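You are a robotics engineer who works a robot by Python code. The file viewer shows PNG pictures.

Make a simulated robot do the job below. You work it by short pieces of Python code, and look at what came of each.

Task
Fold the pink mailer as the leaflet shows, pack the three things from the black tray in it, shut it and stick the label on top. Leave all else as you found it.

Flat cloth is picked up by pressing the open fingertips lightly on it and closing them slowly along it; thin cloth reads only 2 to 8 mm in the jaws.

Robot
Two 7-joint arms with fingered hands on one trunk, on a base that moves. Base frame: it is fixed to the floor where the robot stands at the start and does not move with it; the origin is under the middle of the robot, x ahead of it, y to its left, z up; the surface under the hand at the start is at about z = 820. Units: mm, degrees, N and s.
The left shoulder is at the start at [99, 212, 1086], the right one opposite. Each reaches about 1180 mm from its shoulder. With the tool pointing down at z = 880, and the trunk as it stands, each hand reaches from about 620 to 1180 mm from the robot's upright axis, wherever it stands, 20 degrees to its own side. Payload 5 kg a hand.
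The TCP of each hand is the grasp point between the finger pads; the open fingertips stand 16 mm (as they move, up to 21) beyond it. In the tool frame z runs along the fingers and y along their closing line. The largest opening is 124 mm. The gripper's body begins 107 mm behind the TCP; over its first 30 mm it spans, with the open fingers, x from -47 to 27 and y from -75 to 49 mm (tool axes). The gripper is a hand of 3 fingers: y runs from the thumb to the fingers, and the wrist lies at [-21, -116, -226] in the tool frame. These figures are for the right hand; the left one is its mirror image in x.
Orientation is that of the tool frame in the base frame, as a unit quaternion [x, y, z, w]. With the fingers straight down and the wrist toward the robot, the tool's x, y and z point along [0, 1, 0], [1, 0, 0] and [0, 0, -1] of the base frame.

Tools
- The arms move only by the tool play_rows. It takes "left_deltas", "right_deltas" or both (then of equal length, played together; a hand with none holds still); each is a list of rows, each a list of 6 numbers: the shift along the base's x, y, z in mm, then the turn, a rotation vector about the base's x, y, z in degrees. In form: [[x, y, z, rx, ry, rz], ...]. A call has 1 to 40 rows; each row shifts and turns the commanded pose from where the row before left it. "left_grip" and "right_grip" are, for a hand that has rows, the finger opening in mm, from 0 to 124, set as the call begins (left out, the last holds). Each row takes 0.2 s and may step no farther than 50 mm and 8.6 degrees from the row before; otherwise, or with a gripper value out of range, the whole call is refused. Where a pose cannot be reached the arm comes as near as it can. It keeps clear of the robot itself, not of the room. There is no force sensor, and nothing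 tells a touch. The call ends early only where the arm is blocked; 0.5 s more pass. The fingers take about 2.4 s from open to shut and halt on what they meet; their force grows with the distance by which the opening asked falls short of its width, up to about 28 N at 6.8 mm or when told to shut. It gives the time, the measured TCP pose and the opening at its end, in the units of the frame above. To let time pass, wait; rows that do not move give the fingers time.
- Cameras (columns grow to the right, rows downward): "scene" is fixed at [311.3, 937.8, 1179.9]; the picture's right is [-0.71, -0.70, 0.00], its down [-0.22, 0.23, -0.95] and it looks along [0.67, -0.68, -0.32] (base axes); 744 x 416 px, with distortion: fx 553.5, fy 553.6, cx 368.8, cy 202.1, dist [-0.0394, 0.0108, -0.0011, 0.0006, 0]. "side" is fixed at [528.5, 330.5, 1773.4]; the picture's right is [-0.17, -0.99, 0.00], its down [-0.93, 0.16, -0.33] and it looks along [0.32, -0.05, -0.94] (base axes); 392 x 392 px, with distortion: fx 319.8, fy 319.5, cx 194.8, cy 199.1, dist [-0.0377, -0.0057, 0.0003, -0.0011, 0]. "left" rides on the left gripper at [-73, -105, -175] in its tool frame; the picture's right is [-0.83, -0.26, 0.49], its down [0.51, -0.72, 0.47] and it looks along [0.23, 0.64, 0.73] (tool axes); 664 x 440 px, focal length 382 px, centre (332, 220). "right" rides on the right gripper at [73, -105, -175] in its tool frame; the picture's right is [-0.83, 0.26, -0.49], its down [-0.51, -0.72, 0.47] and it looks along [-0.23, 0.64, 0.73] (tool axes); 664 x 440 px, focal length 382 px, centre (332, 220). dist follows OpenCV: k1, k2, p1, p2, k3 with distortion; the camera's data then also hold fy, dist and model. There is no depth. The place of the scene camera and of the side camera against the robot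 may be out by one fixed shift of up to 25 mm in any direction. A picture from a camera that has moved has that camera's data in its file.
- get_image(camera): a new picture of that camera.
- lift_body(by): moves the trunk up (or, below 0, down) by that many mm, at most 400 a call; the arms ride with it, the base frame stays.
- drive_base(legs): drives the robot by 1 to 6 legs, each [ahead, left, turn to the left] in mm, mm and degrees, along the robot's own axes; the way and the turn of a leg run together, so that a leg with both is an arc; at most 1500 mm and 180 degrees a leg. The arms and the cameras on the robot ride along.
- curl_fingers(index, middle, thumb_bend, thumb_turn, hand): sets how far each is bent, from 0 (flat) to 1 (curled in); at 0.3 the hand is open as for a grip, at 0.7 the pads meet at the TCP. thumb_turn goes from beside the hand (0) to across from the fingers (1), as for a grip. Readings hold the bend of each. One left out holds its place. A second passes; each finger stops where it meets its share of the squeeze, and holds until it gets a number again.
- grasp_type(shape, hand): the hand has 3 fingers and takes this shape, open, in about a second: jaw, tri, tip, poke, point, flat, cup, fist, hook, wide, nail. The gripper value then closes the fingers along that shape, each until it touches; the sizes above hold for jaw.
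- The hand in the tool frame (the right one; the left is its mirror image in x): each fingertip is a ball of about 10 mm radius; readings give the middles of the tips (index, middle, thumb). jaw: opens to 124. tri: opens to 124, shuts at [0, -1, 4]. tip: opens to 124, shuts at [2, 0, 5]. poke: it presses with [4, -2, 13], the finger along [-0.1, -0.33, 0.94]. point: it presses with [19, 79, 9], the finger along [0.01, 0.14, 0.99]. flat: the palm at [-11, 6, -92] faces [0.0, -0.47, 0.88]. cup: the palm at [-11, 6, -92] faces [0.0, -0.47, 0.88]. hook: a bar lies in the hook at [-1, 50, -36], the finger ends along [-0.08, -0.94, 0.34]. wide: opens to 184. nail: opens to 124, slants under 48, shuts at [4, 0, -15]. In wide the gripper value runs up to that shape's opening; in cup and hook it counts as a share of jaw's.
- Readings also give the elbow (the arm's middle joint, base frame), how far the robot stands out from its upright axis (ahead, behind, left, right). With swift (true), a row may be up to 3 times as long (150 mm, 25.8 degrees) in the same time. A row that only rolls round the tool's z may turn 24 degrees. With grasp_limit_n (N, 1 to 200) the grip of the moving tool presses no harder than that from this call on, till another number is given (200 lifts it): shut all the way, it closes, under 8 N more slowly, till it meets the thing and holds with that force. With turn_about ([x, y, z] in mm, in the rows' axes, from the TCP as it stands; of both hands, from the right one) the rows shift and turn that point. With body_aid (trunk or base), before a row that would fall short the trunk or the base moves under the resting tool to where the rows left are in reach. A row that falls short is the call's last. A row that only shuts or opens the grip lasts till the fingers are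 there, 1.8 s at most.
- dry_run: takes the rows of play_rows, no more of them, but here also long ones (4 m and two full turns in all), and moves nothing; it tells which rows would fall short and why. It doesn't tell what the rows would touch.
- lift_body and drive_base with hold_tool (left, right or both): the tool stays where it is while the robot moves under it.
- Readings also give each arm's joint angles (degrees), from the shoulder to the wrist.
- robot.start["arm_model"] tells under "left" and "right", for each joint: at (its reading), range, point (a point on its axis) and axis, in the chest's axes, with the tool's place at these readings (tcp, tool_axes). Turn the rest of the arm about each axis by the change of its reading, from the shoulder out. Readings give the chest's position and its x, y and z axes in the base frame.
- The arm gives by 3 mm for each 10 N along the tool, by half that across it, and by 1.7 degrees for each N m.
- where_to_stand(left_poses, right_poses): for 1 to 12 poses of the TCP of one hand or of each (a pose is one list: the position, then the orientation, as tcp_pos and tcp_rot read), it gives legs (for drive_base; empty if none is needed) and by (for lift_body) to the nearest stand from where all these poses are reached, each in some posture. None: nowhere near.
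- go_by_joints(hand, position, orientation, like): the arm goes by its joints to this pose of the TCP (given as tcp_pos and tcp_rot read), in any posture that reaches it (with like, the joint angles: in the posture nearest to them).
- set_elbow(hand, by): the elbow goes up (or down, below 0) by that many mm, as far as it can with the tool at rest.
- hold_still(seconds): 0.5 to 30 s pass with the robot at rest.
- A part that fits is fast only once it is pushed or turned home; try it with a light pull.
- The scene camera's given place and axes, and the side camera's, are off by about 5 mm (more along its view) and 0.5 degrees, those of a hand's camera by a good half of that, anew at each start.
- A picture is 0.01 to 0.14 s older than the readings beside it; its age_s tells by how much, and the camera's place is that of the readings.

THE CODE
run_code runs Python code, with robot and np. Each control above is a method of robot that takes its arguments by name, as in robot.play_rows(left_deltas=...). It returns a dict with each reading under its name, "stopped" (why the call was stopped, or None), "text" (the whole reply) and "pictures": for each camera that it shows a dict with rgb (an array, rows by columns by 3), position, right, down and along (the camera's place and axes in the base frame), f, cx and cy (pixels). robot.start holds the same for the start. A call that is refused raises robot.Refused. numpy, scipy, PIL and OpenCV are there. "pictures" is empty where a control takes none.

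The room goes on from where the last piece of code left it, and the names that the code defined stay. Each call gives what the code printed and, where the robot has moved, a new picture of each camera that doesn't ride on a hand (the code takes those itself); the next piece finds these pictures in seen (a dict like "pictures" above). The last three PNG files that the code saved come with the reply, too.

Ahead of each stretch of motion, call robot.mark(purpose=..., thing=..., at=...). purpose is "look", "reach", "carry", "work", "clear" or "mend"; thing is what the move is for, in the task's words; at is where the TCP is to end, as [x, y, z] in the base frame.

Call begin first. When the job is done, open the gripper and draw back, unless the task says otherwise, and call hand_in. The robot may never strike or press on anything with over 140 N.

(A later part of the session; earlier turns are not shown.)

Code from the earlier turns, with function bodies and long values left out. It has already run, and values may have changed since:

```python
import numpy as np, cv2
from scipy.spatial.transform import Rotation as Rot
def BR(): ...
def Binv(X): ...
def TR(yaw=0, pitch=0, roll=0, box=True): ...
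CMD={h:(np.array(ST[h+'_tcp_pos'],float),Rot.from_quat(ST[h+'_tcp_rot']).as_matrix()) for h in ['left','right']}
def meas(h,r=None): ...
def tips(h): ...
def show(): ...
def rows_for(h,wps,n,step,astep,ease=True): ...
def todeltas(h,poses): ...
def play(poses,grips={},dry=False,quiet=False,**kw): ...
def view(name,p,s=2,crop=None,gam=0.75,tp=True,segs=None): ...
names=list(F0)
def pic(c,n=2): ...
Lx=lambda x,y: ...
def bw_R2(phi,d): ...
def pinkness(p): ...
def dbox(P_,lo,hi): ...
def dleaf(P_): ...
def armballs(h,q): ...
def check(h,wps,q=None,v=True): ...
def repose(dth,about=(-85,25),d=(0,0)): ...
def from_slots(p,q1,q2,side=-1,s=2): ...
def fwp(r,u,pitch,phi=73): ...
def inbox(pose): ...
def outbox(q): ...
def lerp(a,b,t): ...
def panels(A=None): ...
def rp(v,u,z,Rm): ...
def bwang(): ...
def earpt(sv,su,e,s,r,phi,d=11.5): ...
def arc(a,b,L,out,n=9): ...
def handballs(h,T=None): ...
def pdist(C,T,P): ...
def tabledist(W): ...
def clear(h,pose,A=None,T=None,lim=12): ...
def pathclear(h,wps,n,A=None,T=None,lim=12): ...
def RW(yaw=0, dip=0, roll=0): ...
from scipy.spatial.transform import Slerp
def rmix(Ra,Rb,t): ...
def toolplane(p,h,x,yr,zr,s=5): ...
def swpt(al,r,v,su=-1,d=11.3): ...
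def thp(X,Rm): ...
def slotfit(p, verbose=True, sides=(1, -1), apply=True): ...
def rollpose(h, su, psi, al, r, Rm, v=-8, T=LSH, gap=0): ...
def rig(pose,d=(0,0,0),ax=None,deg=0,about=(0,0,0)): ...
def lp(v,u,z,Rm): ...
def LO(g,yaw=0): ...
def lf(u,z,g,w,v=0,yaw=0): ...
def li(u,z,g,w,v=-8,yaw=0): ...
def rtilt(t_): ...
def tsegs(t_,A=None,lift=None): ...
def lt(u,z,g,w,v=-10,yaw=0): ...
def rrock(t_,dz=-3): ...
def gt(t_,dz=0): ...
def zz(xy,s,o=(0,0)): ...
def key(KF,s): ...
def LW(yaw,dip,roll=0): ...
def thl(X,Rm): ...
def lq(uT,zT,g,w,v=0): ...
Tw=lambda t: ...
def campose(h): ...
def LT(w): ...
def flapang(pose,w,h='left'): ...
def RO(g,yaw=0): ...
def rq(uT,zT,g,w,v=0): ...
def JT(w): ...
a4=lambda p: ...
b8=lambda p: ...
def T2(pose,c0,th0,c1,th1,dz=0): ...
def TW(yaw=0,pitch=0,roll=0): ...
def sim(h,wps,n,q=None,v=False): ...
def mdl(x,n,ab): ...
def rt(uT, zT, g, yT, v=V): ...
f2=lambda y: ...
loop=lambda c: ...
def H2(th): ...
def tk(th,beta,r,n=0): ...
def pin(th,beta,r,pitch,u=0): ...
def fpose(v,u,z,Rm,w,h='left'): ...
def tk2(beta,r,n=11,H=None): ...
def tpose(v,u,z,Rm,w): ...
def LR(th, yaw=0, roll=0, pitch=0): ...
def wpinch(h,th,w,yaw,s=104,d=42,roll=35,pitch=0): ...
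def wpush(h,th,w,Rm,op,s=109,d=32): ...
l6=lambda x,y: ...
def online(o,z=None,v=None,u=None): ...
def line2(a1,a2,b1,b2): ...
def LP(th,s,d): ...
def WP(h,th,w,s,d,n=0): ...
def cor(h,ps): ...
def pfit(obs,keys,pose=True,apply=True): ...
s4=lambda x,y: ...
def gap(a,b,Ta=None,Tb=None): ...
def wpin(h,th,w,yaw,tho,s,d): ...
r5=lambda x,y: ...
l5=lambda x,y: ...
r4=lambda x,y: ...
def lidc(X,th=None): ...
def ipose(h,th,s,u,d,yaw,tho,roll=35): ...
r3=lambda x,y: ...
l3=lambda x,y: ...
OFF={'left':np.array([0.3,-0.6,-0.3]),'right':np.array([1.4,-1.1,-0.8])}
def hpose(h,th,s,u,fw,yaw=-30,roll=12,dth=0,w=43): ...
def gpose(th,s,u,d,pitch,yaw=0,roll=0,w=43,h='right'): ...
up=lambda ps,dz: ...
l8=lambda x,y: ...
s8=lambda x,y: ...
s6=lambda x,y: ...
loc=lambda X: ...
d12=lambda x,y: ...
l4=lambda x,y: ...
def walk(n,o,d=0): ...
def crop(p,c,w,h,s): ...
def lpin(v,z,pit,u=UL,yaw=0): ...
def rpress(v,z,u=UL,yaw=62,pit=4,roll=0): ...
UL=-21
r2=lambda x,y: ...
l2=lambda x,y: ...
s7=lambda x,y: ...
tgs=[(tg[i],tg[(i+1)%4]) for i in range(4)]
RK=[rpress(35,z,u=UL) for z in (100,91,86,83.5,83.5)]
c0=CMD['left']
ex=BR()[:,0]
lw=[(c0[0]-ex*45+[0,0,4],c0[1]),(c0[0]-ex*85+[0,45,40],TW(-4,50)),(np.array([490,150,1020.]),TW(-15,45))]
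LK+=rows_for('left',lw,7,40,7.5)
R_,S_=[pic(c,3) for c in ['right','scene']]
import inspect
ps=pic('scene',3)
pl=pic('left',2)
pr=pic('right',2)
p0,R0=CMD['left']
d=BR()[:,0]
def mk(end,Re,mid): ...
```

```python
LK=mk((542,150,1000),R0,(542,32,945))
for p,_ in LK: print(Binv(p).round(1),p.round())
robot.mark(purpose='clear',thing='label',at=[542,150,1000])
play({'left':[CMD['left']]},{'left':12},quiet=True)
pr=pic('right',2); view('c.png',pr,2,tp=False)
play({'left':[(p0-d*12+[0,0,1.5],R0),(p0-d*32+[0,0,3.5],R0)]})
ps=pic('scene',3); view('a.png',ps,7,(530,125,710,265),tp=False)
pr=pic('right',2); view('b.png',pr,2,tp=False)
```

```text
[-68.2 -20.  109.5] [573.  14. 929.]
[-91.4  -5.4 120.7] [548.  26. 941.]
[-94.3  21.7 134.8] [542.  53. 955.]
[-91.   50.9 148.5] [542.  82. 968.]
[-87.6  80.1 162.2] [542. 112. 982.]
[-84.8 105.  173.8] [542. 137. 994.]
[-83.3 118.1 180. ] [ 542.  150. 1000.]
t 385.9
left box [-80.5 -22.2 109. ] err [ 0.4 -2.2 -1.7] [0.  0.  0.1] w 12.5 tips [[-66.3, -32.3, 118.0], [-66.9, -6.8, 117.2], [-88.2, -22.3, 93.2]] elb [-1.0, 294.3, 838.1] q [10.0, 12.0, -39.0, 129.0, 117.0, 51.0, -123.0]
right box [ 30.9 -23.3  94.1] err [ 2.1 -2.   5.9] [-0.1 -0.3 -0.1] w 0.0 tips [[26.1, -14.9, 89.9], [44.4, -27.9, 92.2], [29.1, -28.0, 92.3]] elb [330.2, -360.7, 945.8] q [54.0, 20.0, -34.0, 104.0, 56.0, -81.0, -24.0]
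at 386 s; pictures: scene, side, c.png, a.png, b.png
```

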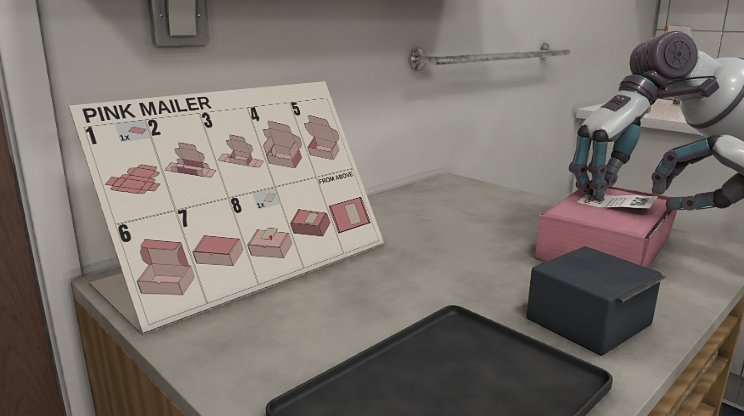

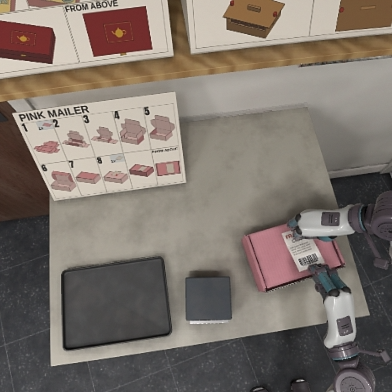

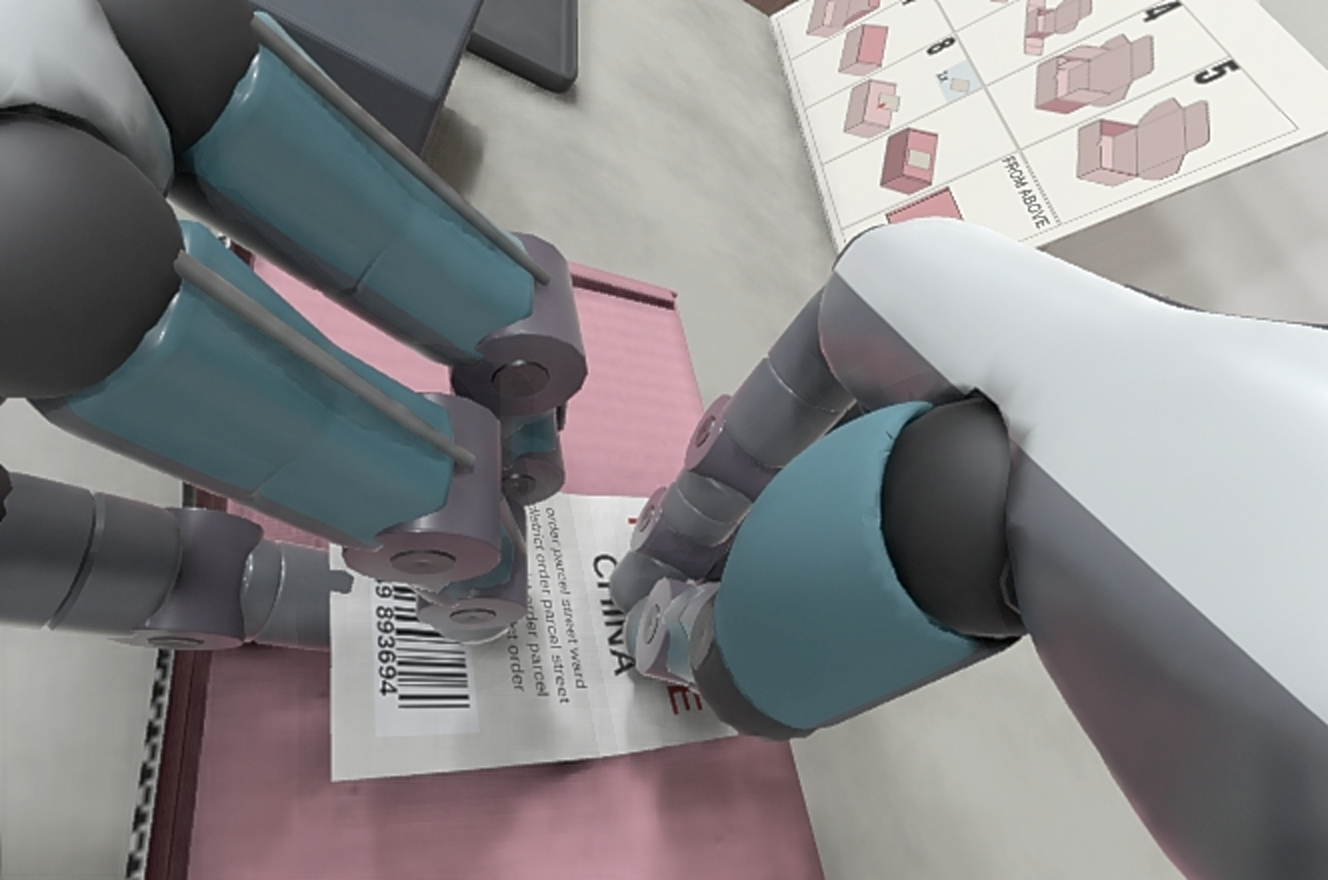

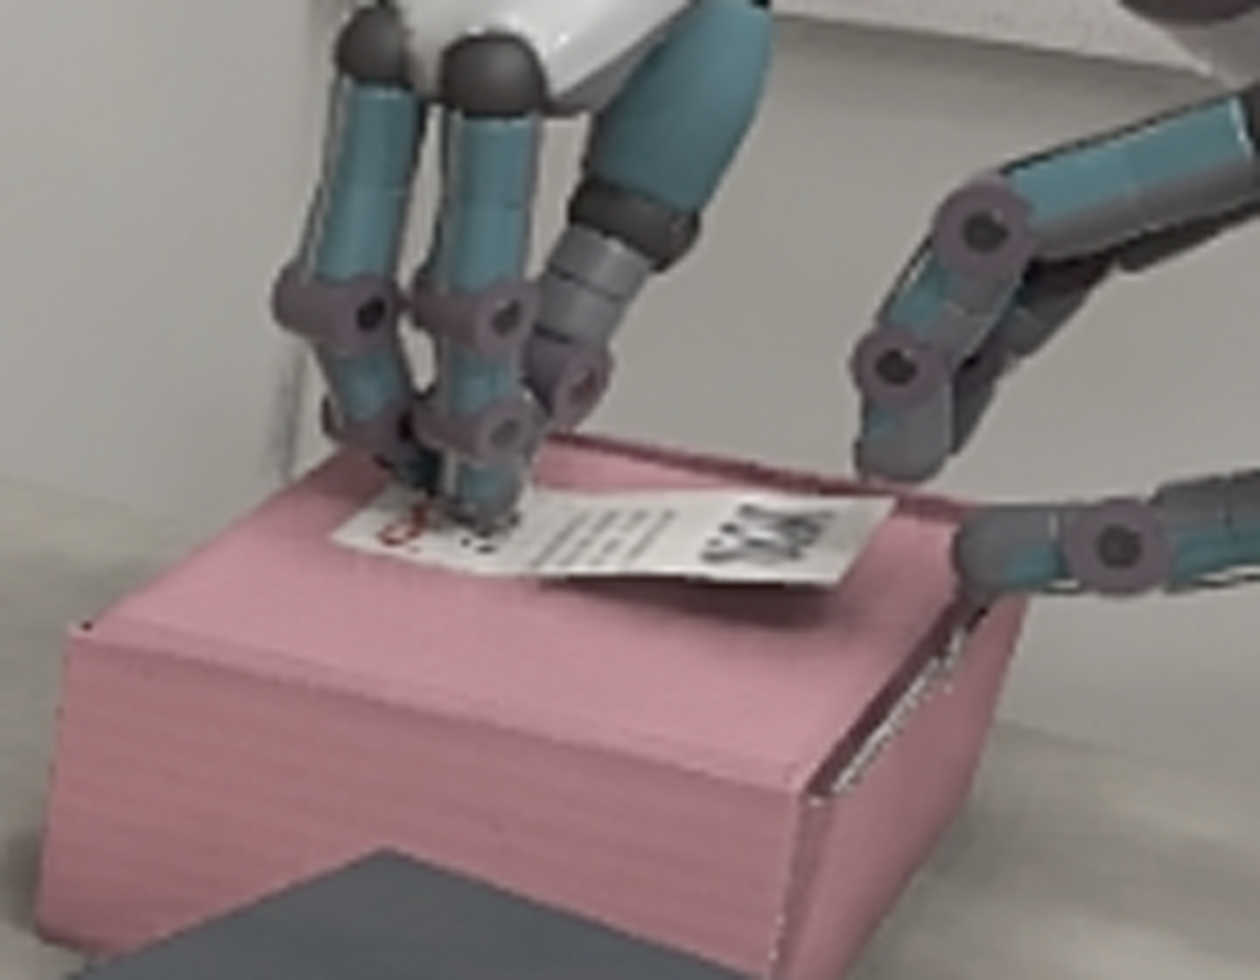

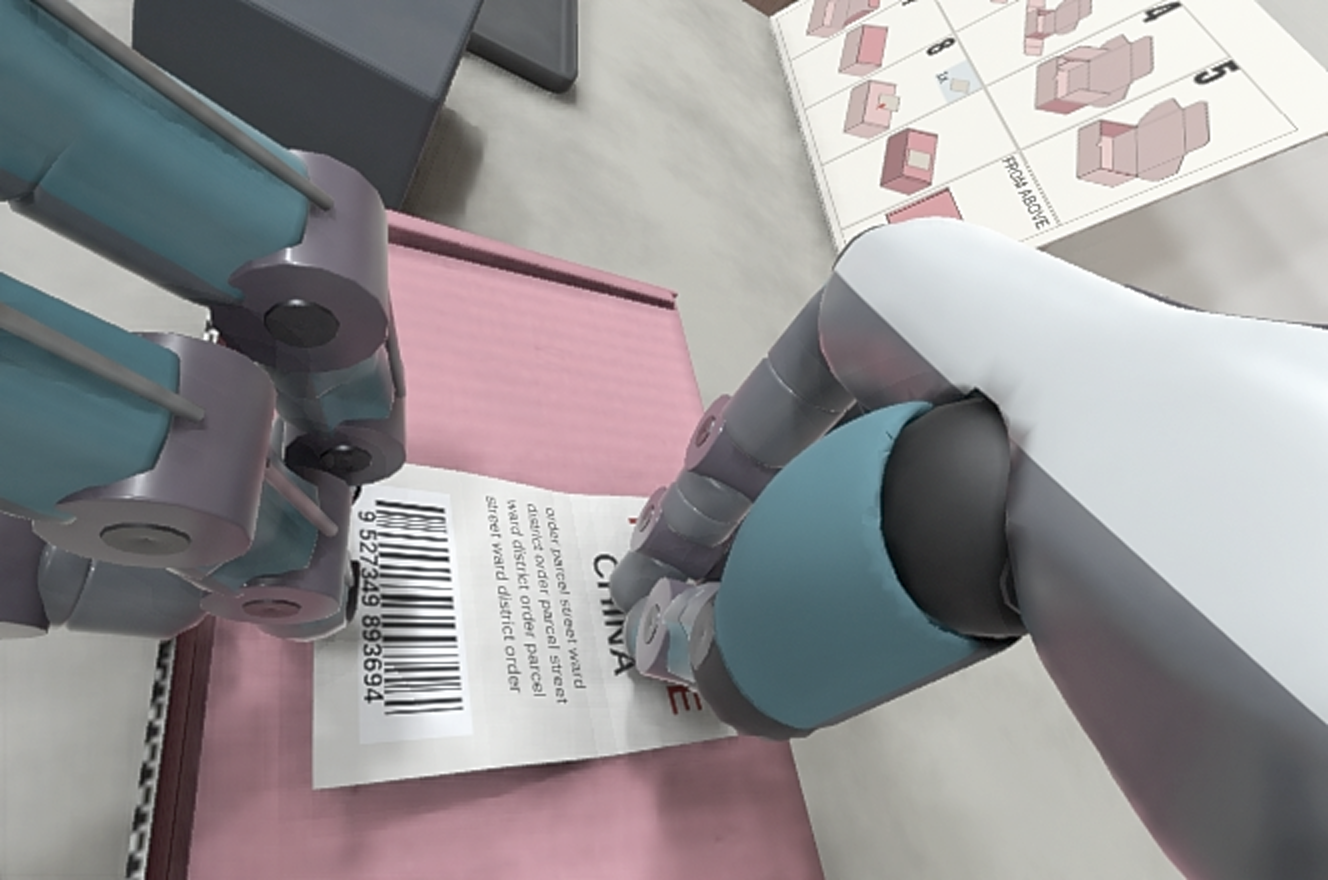

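```python
LK=rows_for('left',[(np.array([546,26,944.]),R0),(np.array([542,150,1000.]),R0)],7,40,7.5)
RK=[rpress(35,90),rpress(31,98),rpress(16,103),rpress(2,101),rpress(-2,94),rpress(-2,88),rpress(-2,84.5)]
for a,b in zip(LK,RK): print(Binv(a[0]).round(1),gap(a,b,JT(12),JT(0)))
play({'left':LK,'right':RK},dry=True)
```

```text
[-89.6 -10.  120. ] ('ix7', 'ix2', 67)
[-91.9  12.6 132.2] ('ix8', 'ix4', 72)
[-89.9  37.1 143.3] ('ix8', 'ix5', 70)
[-87.9  61.6 154.4] ('ix8', 'ix5', 78)
[-85.9  86.2 165.6] ('ix8', 'ix5', 100)
[-84.2 107.1 175. ] ('ix8', 'ix5', 123)
[-83.3 118.1 180. ] ('ix8', 'ix5', 135)
every row is in reach
left fingertips at the last pose, as now bent (base frame): [[557.0, 141.0, 1008.0], [555.0, 166.0, 1007.0], [535.0, 149.0, 983.0]]
right fingertips at the last pose, as now bent (base frame): [[628.0, 26.0, 906.0], [648.0, 16.0, 905.0], [634.0, 15.0, 900.0]]
at 386 s; pictures: scene, side
```

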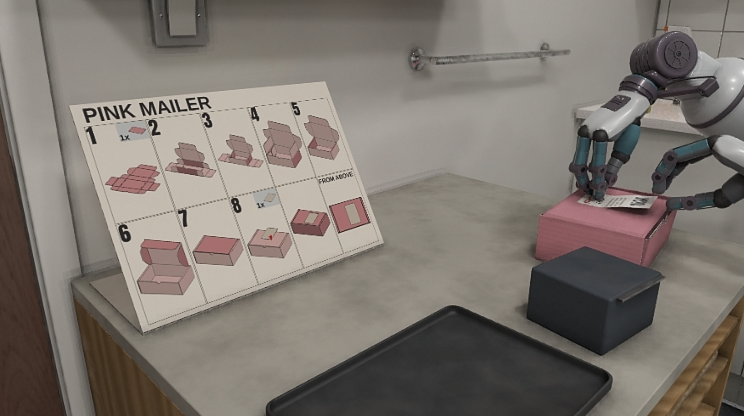

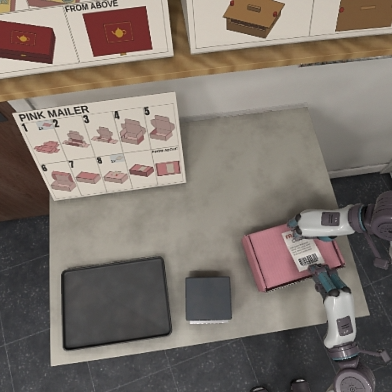

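```python
robot.mark(purpose='work',thing='label',at=RK[-1][0].round().tolist())
play({'left':LK,'right':RK},{'left':40})
ps=pic('scene',3); view('a.png',ps,7,(530,125,710,265),tp=False)
pr=pic('right',2); view('b.png',pr,2,tp=False)
```

```text
Traceback (most recent call last):
  File "code269", line 2, in <module>
    play({'left':LK,'right':RK},{'left':40})
    ~~~~^^^^^^^^^^^^^^^^^^^^^^^^^^^^^^^^^^^^
  File "code7", line 42, in play
    r=robot.play_rows(**a)
Refused: row 1 steps farther than a row can; nothing moved
at 386 s; pictures: scene, side
```

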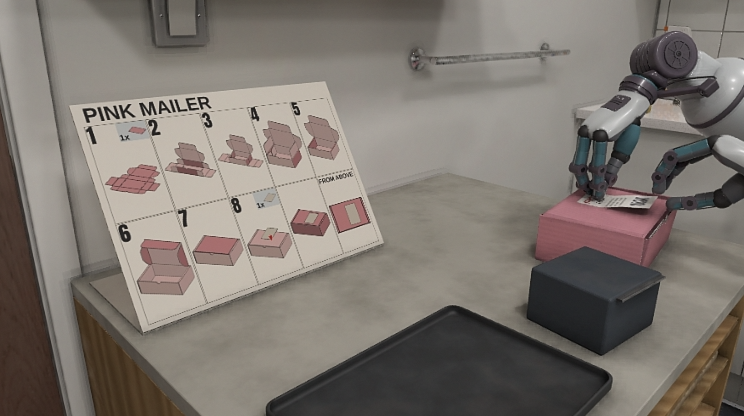

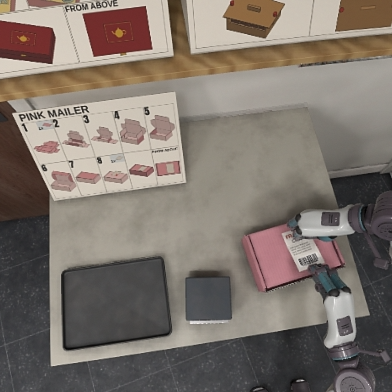

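```python
print(np.round(todeltas('left',LK),1)); print(np.round(todeltas('right',RK),1))
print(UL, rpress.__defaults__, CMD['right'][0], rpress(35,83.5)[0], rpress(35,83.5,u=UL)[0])
```

```text
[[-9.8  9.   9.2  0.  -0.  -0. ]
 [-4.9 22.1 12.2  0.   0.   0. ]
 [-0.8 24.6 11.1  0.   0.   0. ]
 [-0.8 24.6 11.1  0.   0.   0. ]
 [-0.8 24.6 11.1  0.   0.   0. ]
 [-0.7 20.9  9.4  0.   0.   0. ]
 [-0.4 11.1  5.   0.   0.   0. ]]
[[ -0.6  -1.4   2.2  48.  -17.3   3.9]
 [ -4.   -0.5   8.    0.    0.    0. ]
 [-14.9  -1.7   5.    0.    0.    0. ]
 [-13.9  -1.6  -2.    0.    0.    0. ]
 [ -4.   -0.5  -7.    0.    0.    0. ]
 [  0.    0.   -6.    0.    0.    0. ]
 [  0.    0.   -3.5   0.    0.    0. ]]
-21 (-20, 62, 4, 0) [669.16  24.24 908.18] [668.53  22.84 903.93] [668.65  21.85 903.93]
at 386 s; pictures: none, as the robot has not moved
```

```python
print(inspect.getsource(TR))
import types
for n,f in list(globals().items()):
    if isinstance(f,types.FunctionType):
        def names(c):
            s=set(c.co_names)
            for k in c.co_consts:
                if isinstance(k,types.CodeType): s|=names(k)
            return s
        u=names(f.__code__)&{'R0','p0','d','mk','L','end','Re','mid','ps','pl','pr','a','b','f','RK','LK'}
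        if u: print(n,u)
```

```text
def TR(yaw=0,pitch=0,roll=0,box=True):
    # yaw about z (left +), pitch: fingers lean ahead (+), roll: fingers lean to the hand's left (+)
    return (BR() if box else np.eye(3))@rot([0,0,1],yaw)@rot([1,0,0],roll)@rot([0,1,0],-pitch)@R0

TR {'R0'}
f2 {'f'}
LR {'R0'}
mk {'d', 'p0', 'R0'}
at 386 s; pictures: none, as the robot has not moved
```

```python
RLc=CMD['left'][1].copy()
R0=np.array([[0,1,0],[1,0,0],[0,0,-1.]]).T
print(np.abs(TR(62,4)-CMD['right'][1]).max(), np.abs(TR(-2.5,51)-RLc).max(), rpress(35,83.5,u=UL)[0]-CMD['right'][0])
RK=[rpress(v,z,u=UL) for v,z in [(35,90),(31,98),(16,103),(2,101),(-2,94),(-2,88),(-2,84.5)]]
dr=np.array(todeltas('right',RK)); print(dr.round(1))
for a_,b_ in zip(LK,RK): print(gap(a_,b_,JT(12),JT(0)),end=' ')
assert np.abs(dr[:,3:]).max()<0.2
r=play({'left':LK,'right':RK},dry=True)
```

```text
0.0 0.0 [0. 0. 0.]
[[  0.    0.    6.5   0.    0.    0. ]
 [ -4.   -0.5   8.    0.    0.    0. ]
 [-14.9  -1.7   5.    0.    0.    0. ]
 [-13.9  -1.6  -2.    0.    0.    0. ]
 [ -4.   -0.5  -7.    0.    0.    0. ]
 [  0.    0.   -6.    0.    0.    0. ]
 [  0.    0.   -3.5   0.    0.    0. ]]
('ix1', 'cam', 61) ('ix1', 'cam', 75) ('ix8', 'ix4', 71) ('ix8', 'ix3', 63) ('ix8', 'ix1', 71) ('ix8', 'ix0', 85) ('ix8', 'ix0', 93) every row is in reach
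left fingertips at the last pose, as now bent (base frame): [[557.0, 141.0, 1008.0], [555.0, 166.0, 1007.0], [535.0, 149.0, 983.0]]
right fingertips at the last pose, as now bent (base frame): [[629.0, 26.0, 904.0], [648.0, 15.0, 906.0], [634.0, 13.0, 907.0]]
at 386 s; pictures: scene, side
```

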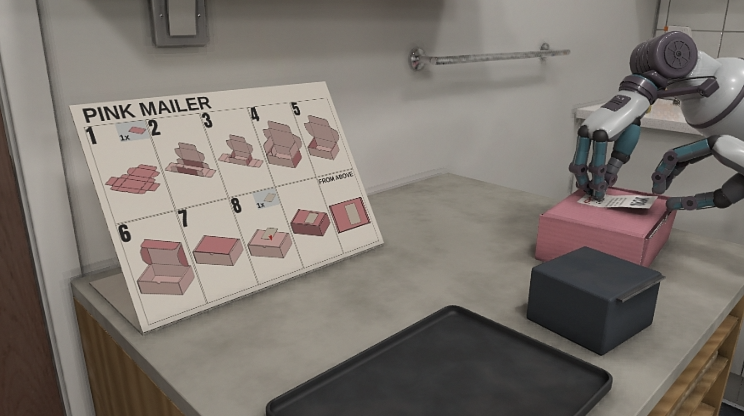

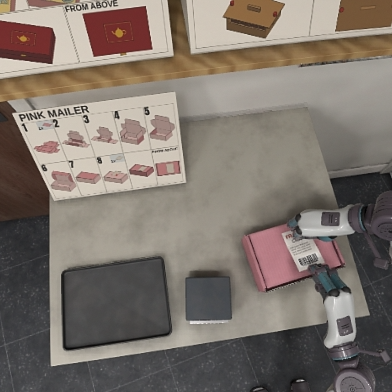

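```python
robot.mark(purpose='work',thing='label',at=RK[-1][0].round().tolist())
play({'left':LK,'right':RK},{'left':40})
ps=pic('scene',3); view('a.png',ps,7,(530,125,710,265),tp=False)
pr=pic('right',2); view('b.png',pr,2,tp=False)
```

```text
t 388.3
left box [-83.  117.4 177.8] err [ 0.3 -0.7 -2.2] [-0.  -0.1  0. ] w 40.4 tips [[-60.5, 108.0, 197.7], [-59.6, 132.5, 197.6], [-98.9, 118.3, 151.6]] elb [-16.3, 420.8, 884.8] q [7.0, 28.0, -26.0, 143.0, 135.0, 54.0, -126.0]
right box [ -6.6 -23.2  91.4] err [ 1.6 -1.9  2.2] [-0.1 -0.2 -0.1] w 0.0 tips [[-11.4, -14.9, 87.2], [6.9, -27.9, 89.5], [-8.5, -28.0, 89.6]] elb [308.1, -375.0, 936.0] q [51.0, 22.0, -34.0, 109.0, 55.0, -81.0, -21.0]
at 388 s; pictures: scene, side, a.png, b.png
```

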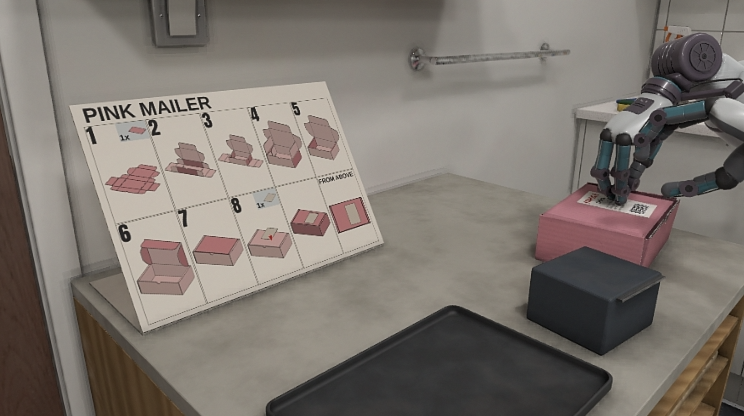

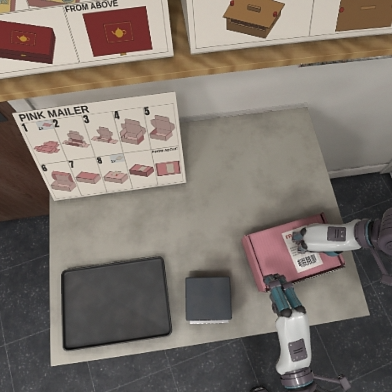

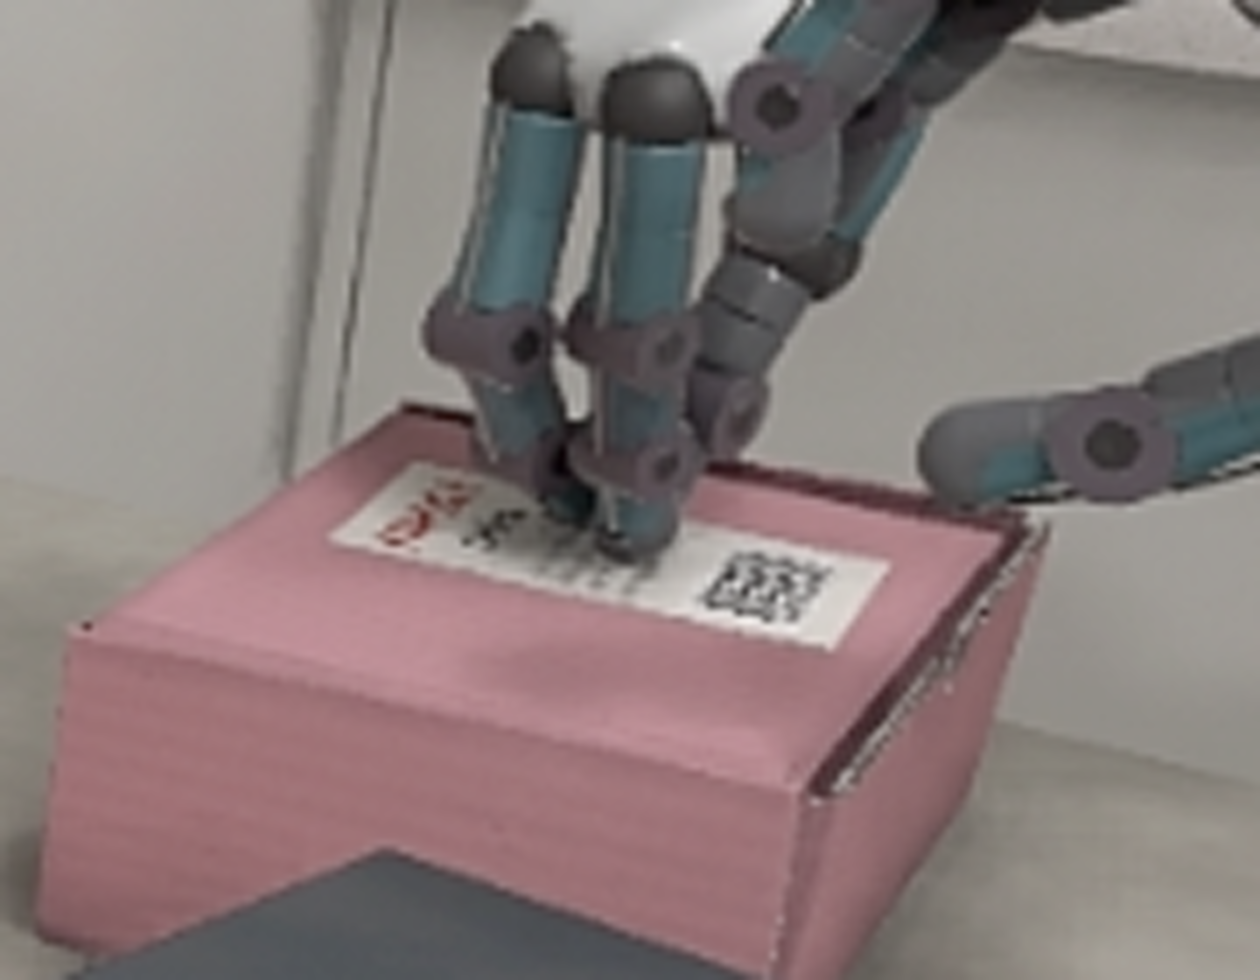

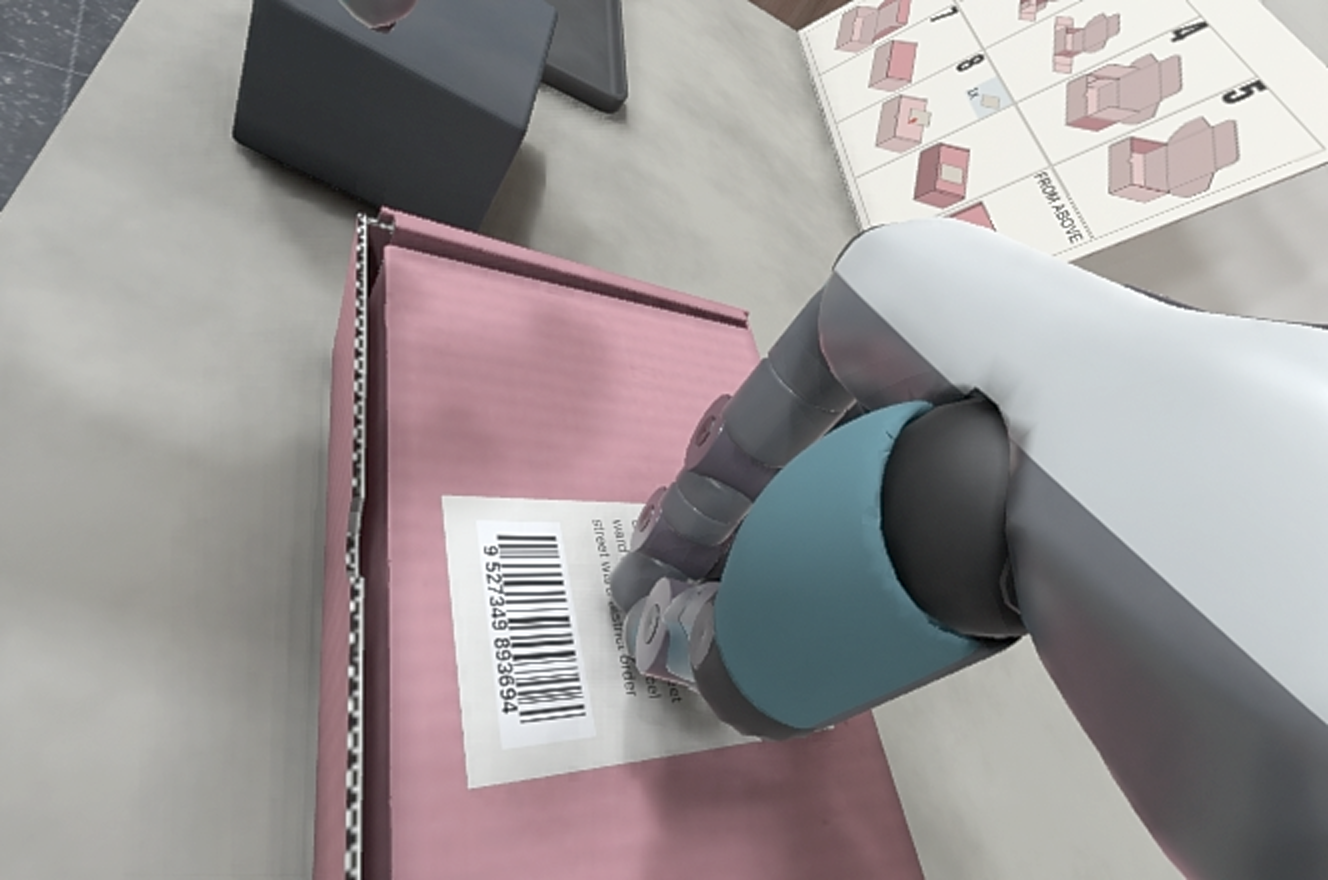

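```python
RK=[rpress(v,z,u=UL) for v,z in [(-2,89),(-6,96),(-20,99),(-34,97),(-38,91),(-38,85.5),(-38,82),(-38,82)]]
robot.mark(purpose='work',thing='label',at=RK[-1][0].round().tolist())
play({'right':RK})
ps=pic('scene',3); view('a.png',ps,7,(530,125,710,265),tp=False)
pr=pic('right',2); view('b.png',pr,2,tp=False)
```

```text
t 390.0
left box [-83.2 117.2 178. ] err [ 0.1 -0.9 -2. ] [0.  0.  0.1] w 40.4 tips [[-60.6, 107.8, 197.9], [-59.8, 132.3, 197.8], [-99.2, 118.2, 151.9]] elb [-13.9, 423.4, 880.9] q [7.0, 28.0, -26.0, 143.0, 135.0, 54.0, -126.0]
right box [-43.2 -23.9  89.4] err [ 1.  -2.6  2.7] [-0.1 -0.3 -0.1] w 0.0 tips [[-48.0, -15.5, 85.2], [-29.7, -28.5, 87.5], [-45.1, -28.6, 87.6]] elb [282.6, -386.7, 926.5] q [48.0, 24.0, -33.0, 115.0, 54.0, -82.0, -19.0]
at 390 s; pictures: scene, side, a.png, b.png
```

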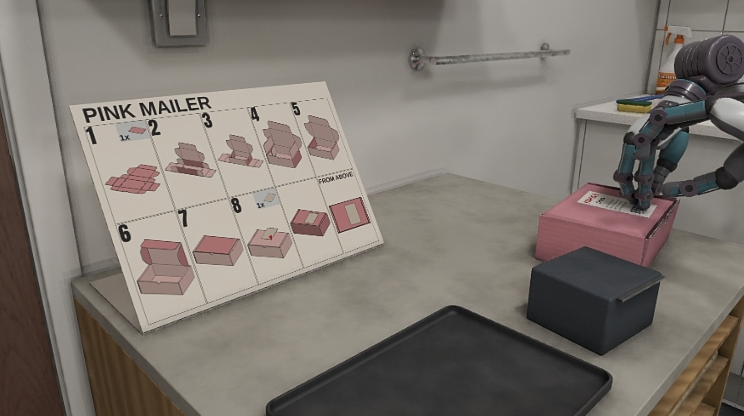

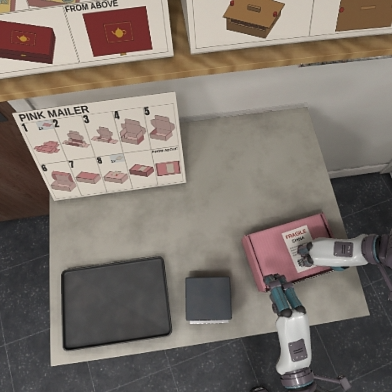

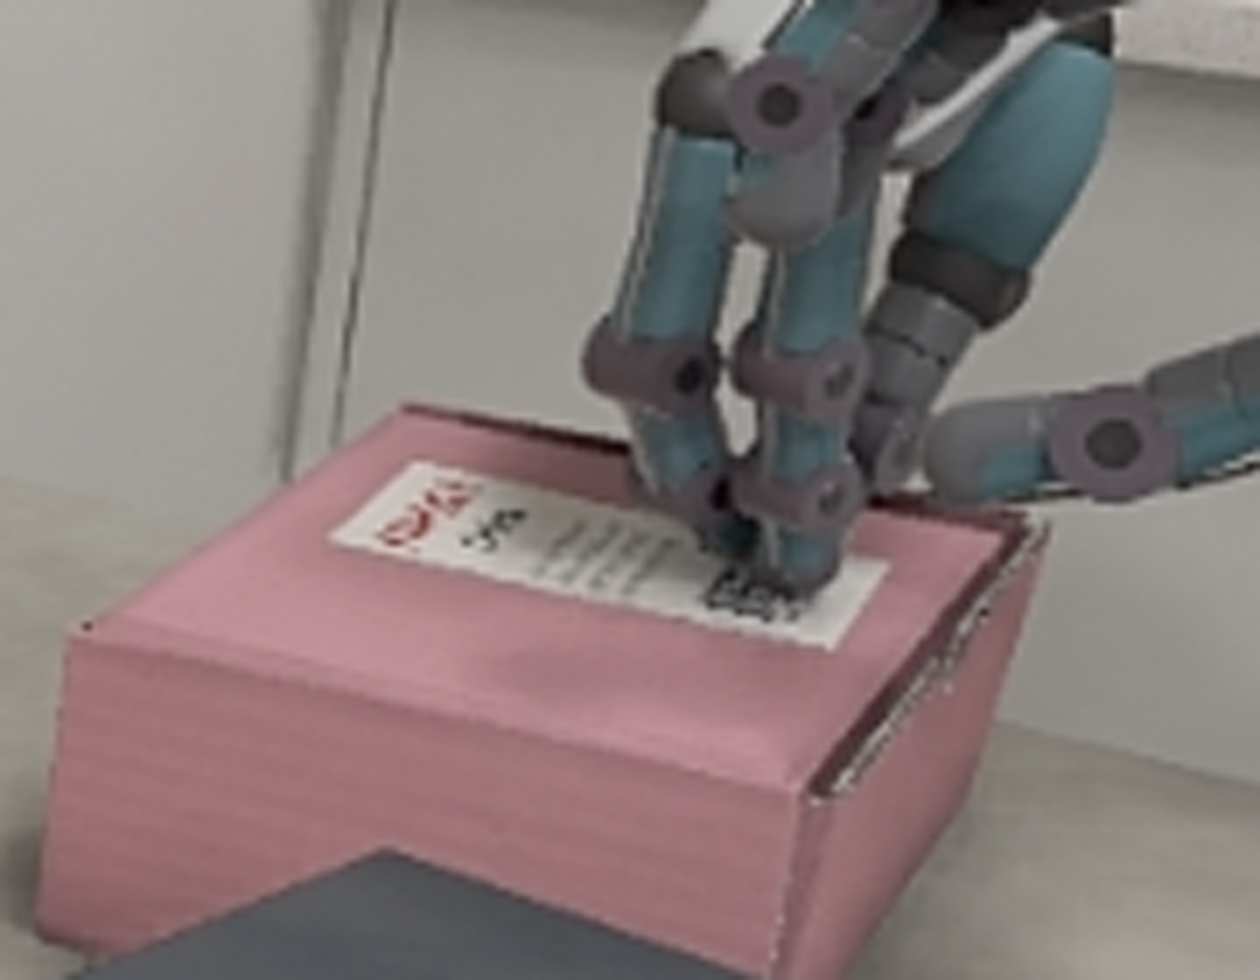

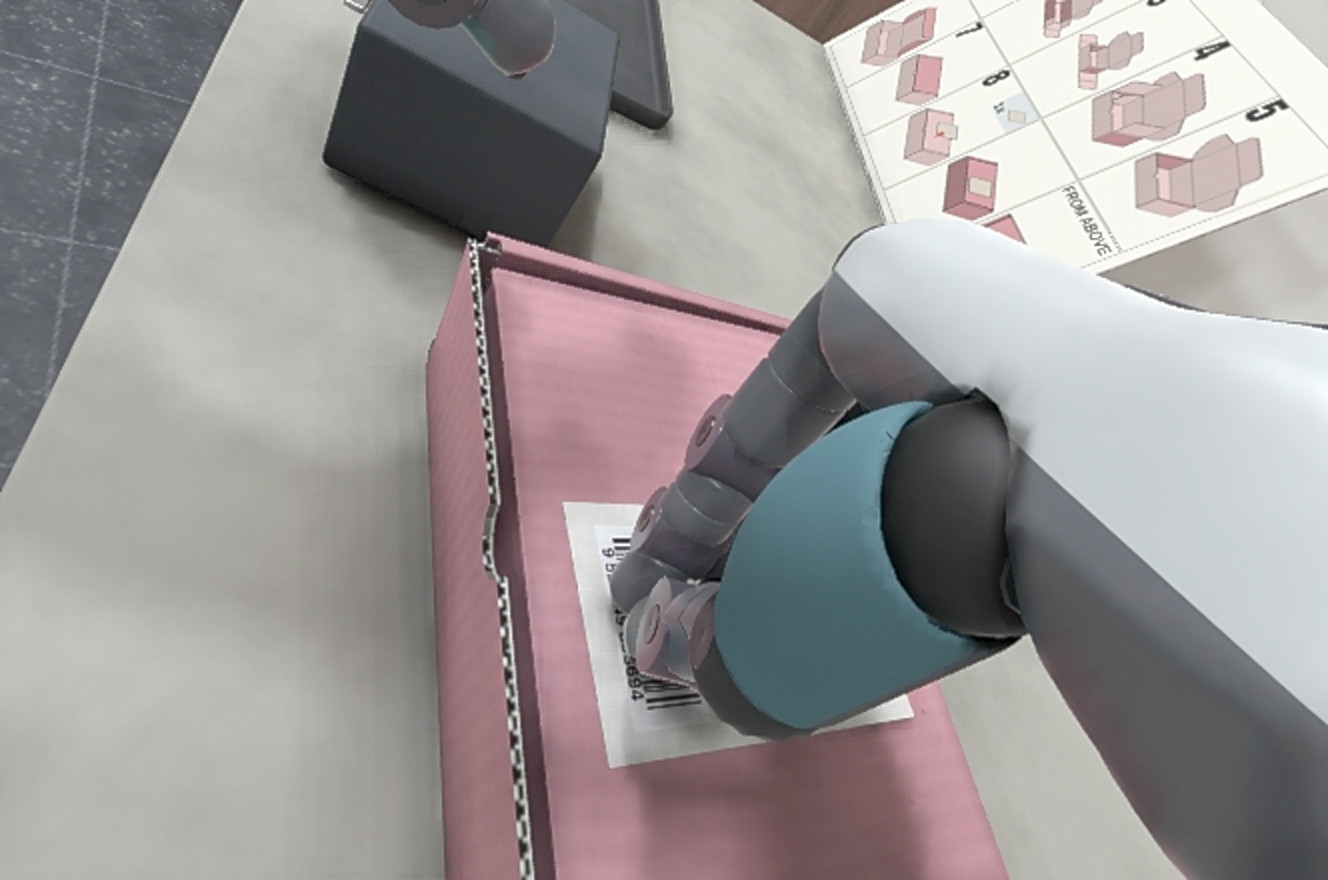

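```python
print(OFF)
pm,Rm_=meas('right'); Tt=(tips('right')-pm)@Rm_
for ro in (-4,-3,0,3,4):
    P_,R_=rpress(0,85,u=UL,roll=ro); W=Binv(P_+OFF['right']+Tt@R_.T); print(ro,W.round(1).tolist(),(W[:,2]-0.062*W[:,0]).round(1))
```

```text
{'left': array([ 0.3, -0.6, -0.3]), 'right': array([ 2.6, -1.2, -0.2])}
-4 [[-8.6, -14.4, 84.6], [9.6, -27.3, 88.3], [-5.8, -27.4, 87.6]] [85.1 87.7 87.9]
-3 [[-8.6, -14.4, 84.8], [9.6, -27.3, 88.1], [-5.7, -27.5, 87.6]] [85.3 87.5 88. ]
0 [[-8.6, -14.4, 85.3], [9.7, -27.4, 87.5], [-5.6, -27.5, 87.7]] [85.9 86.9 88.1]
3 [[-8.6, -14.4, 85.9], [9.8, -27.5, 86.9], [-5.5, -27.6, 87.8]] [86.4 86.3 88.2]
4 [[-8.6, -14.4, 86.1], [9.9, -27.5, 86.7], [-5.5, -27.6, 87.8]] [86.6 86.1 88.2]
at 390 s; pictures: none, as the robot has not moved
```

```python
z0=lambda v:86.75+0.062*v
RK=[]; vp=-38; first=True
for v in (-30,12,40):
    RK+=[rpress(vp,z0(vp)+4,u=UL,roll=1 if first else 3)]
    if abs(v-vp)>15: RK+=[rpress(vp+(v-vp)*.5,z0((v+vp)/2)+10,u=UL,roll=3)]
    RK+=[rpress(v,z0(v)+dz,u=UL,roll=3) for dz in (6,0,-3.8,-3.8)]
    vp=v; first=False
dr=np.array(todeltas('right',RK)); print(dr.round(1))
r=robot.dry_run(right_deltas=dr.tolist()); print(r['text'][:300])
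assert 'every row' in r['text']
robot.mark(purpose='work',thing='label',at=RK[-1][0].round().tolist())
play({'right':RK})
ps=pic('scene',3); view('a.png',ps,7,(530,125,710,265),tp=False)
pr=pic('right',2); view('b.png',pr,2,tp=False)
```

```text
[[ 0.1 -0.   6.4  0.4  0.9 -0. ]
 [ 8.1  0.8  2.6  0.7  1.9  0. ]
 [ 0.   0.  -6.   0.   0.   0. ]
 [ 0.   0.  -3.8  0.   0.   0. ]
 [ 0.   0.   0.   0.   0.   0. ]
 [ 0.   0.   7.8  0.   0.   0. ]
 [20.9  2.4  7.3  0.   0.   0. ]
 [20.9  2.4 -2.7  0.   0.   0. ]
 [ 0.   0.  -6.   0.   0.   0. ]
 [ 0.   0.  -3.8  0.   0.   0. ]
 [ 0.   0.   0.   0.   0.   0. ]
 [ 0.   0.   7.8  0.   0.   0. ]
 [13.9  1.6  6.9  0.   0.   0. ]
 [13.9  1.6 -3.1  0.   0.   0. ]
 [ 0.   0.  -6.   0.   0.   0. ]
 [ 0.   0.  -3.8  0.   0.   0. ]
 [ 0.   0.   0.   0.   0.   0. ]]
every row is in reach
right fingertips at the last pose, as now bent (base frame): [[671.0, 31.0, 906.0], [690.0, 20.0, 907.0], [675.0, 18.0, 908.0]]
t 393.6
left box [-83.2 117.8 177.8] err [ 0.1 -0.3 -2.2] [-0.  -0.1  0. ] w 40.4 tips [[-60.7, 108.4, 197.7], [-59.8, 132.9, 197.6], [-99.2, 118.8, 151.6]] elb [-14.6, 422.0, 882.4] q [7.0, 28.0, -26.0, 143.0, 135.0, 54.0, -126.0]
right box [ 35.4 -23.   93. ] err [ 1.4 -1.6  2.8] [-0.1  0.   0. ] w 0.0 tips [[30.3, -14.5, 89.3], [48.8, -27.6, 90.3], [33.4, -27.7, 91.2]] elb [334.2, -356.5, 949.7] q [55.0, 20.0, -34.0, 101.0, 58.0, -81.0, -24.0]
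at 394 s; pictures: scene, side, a.png, b.png
```

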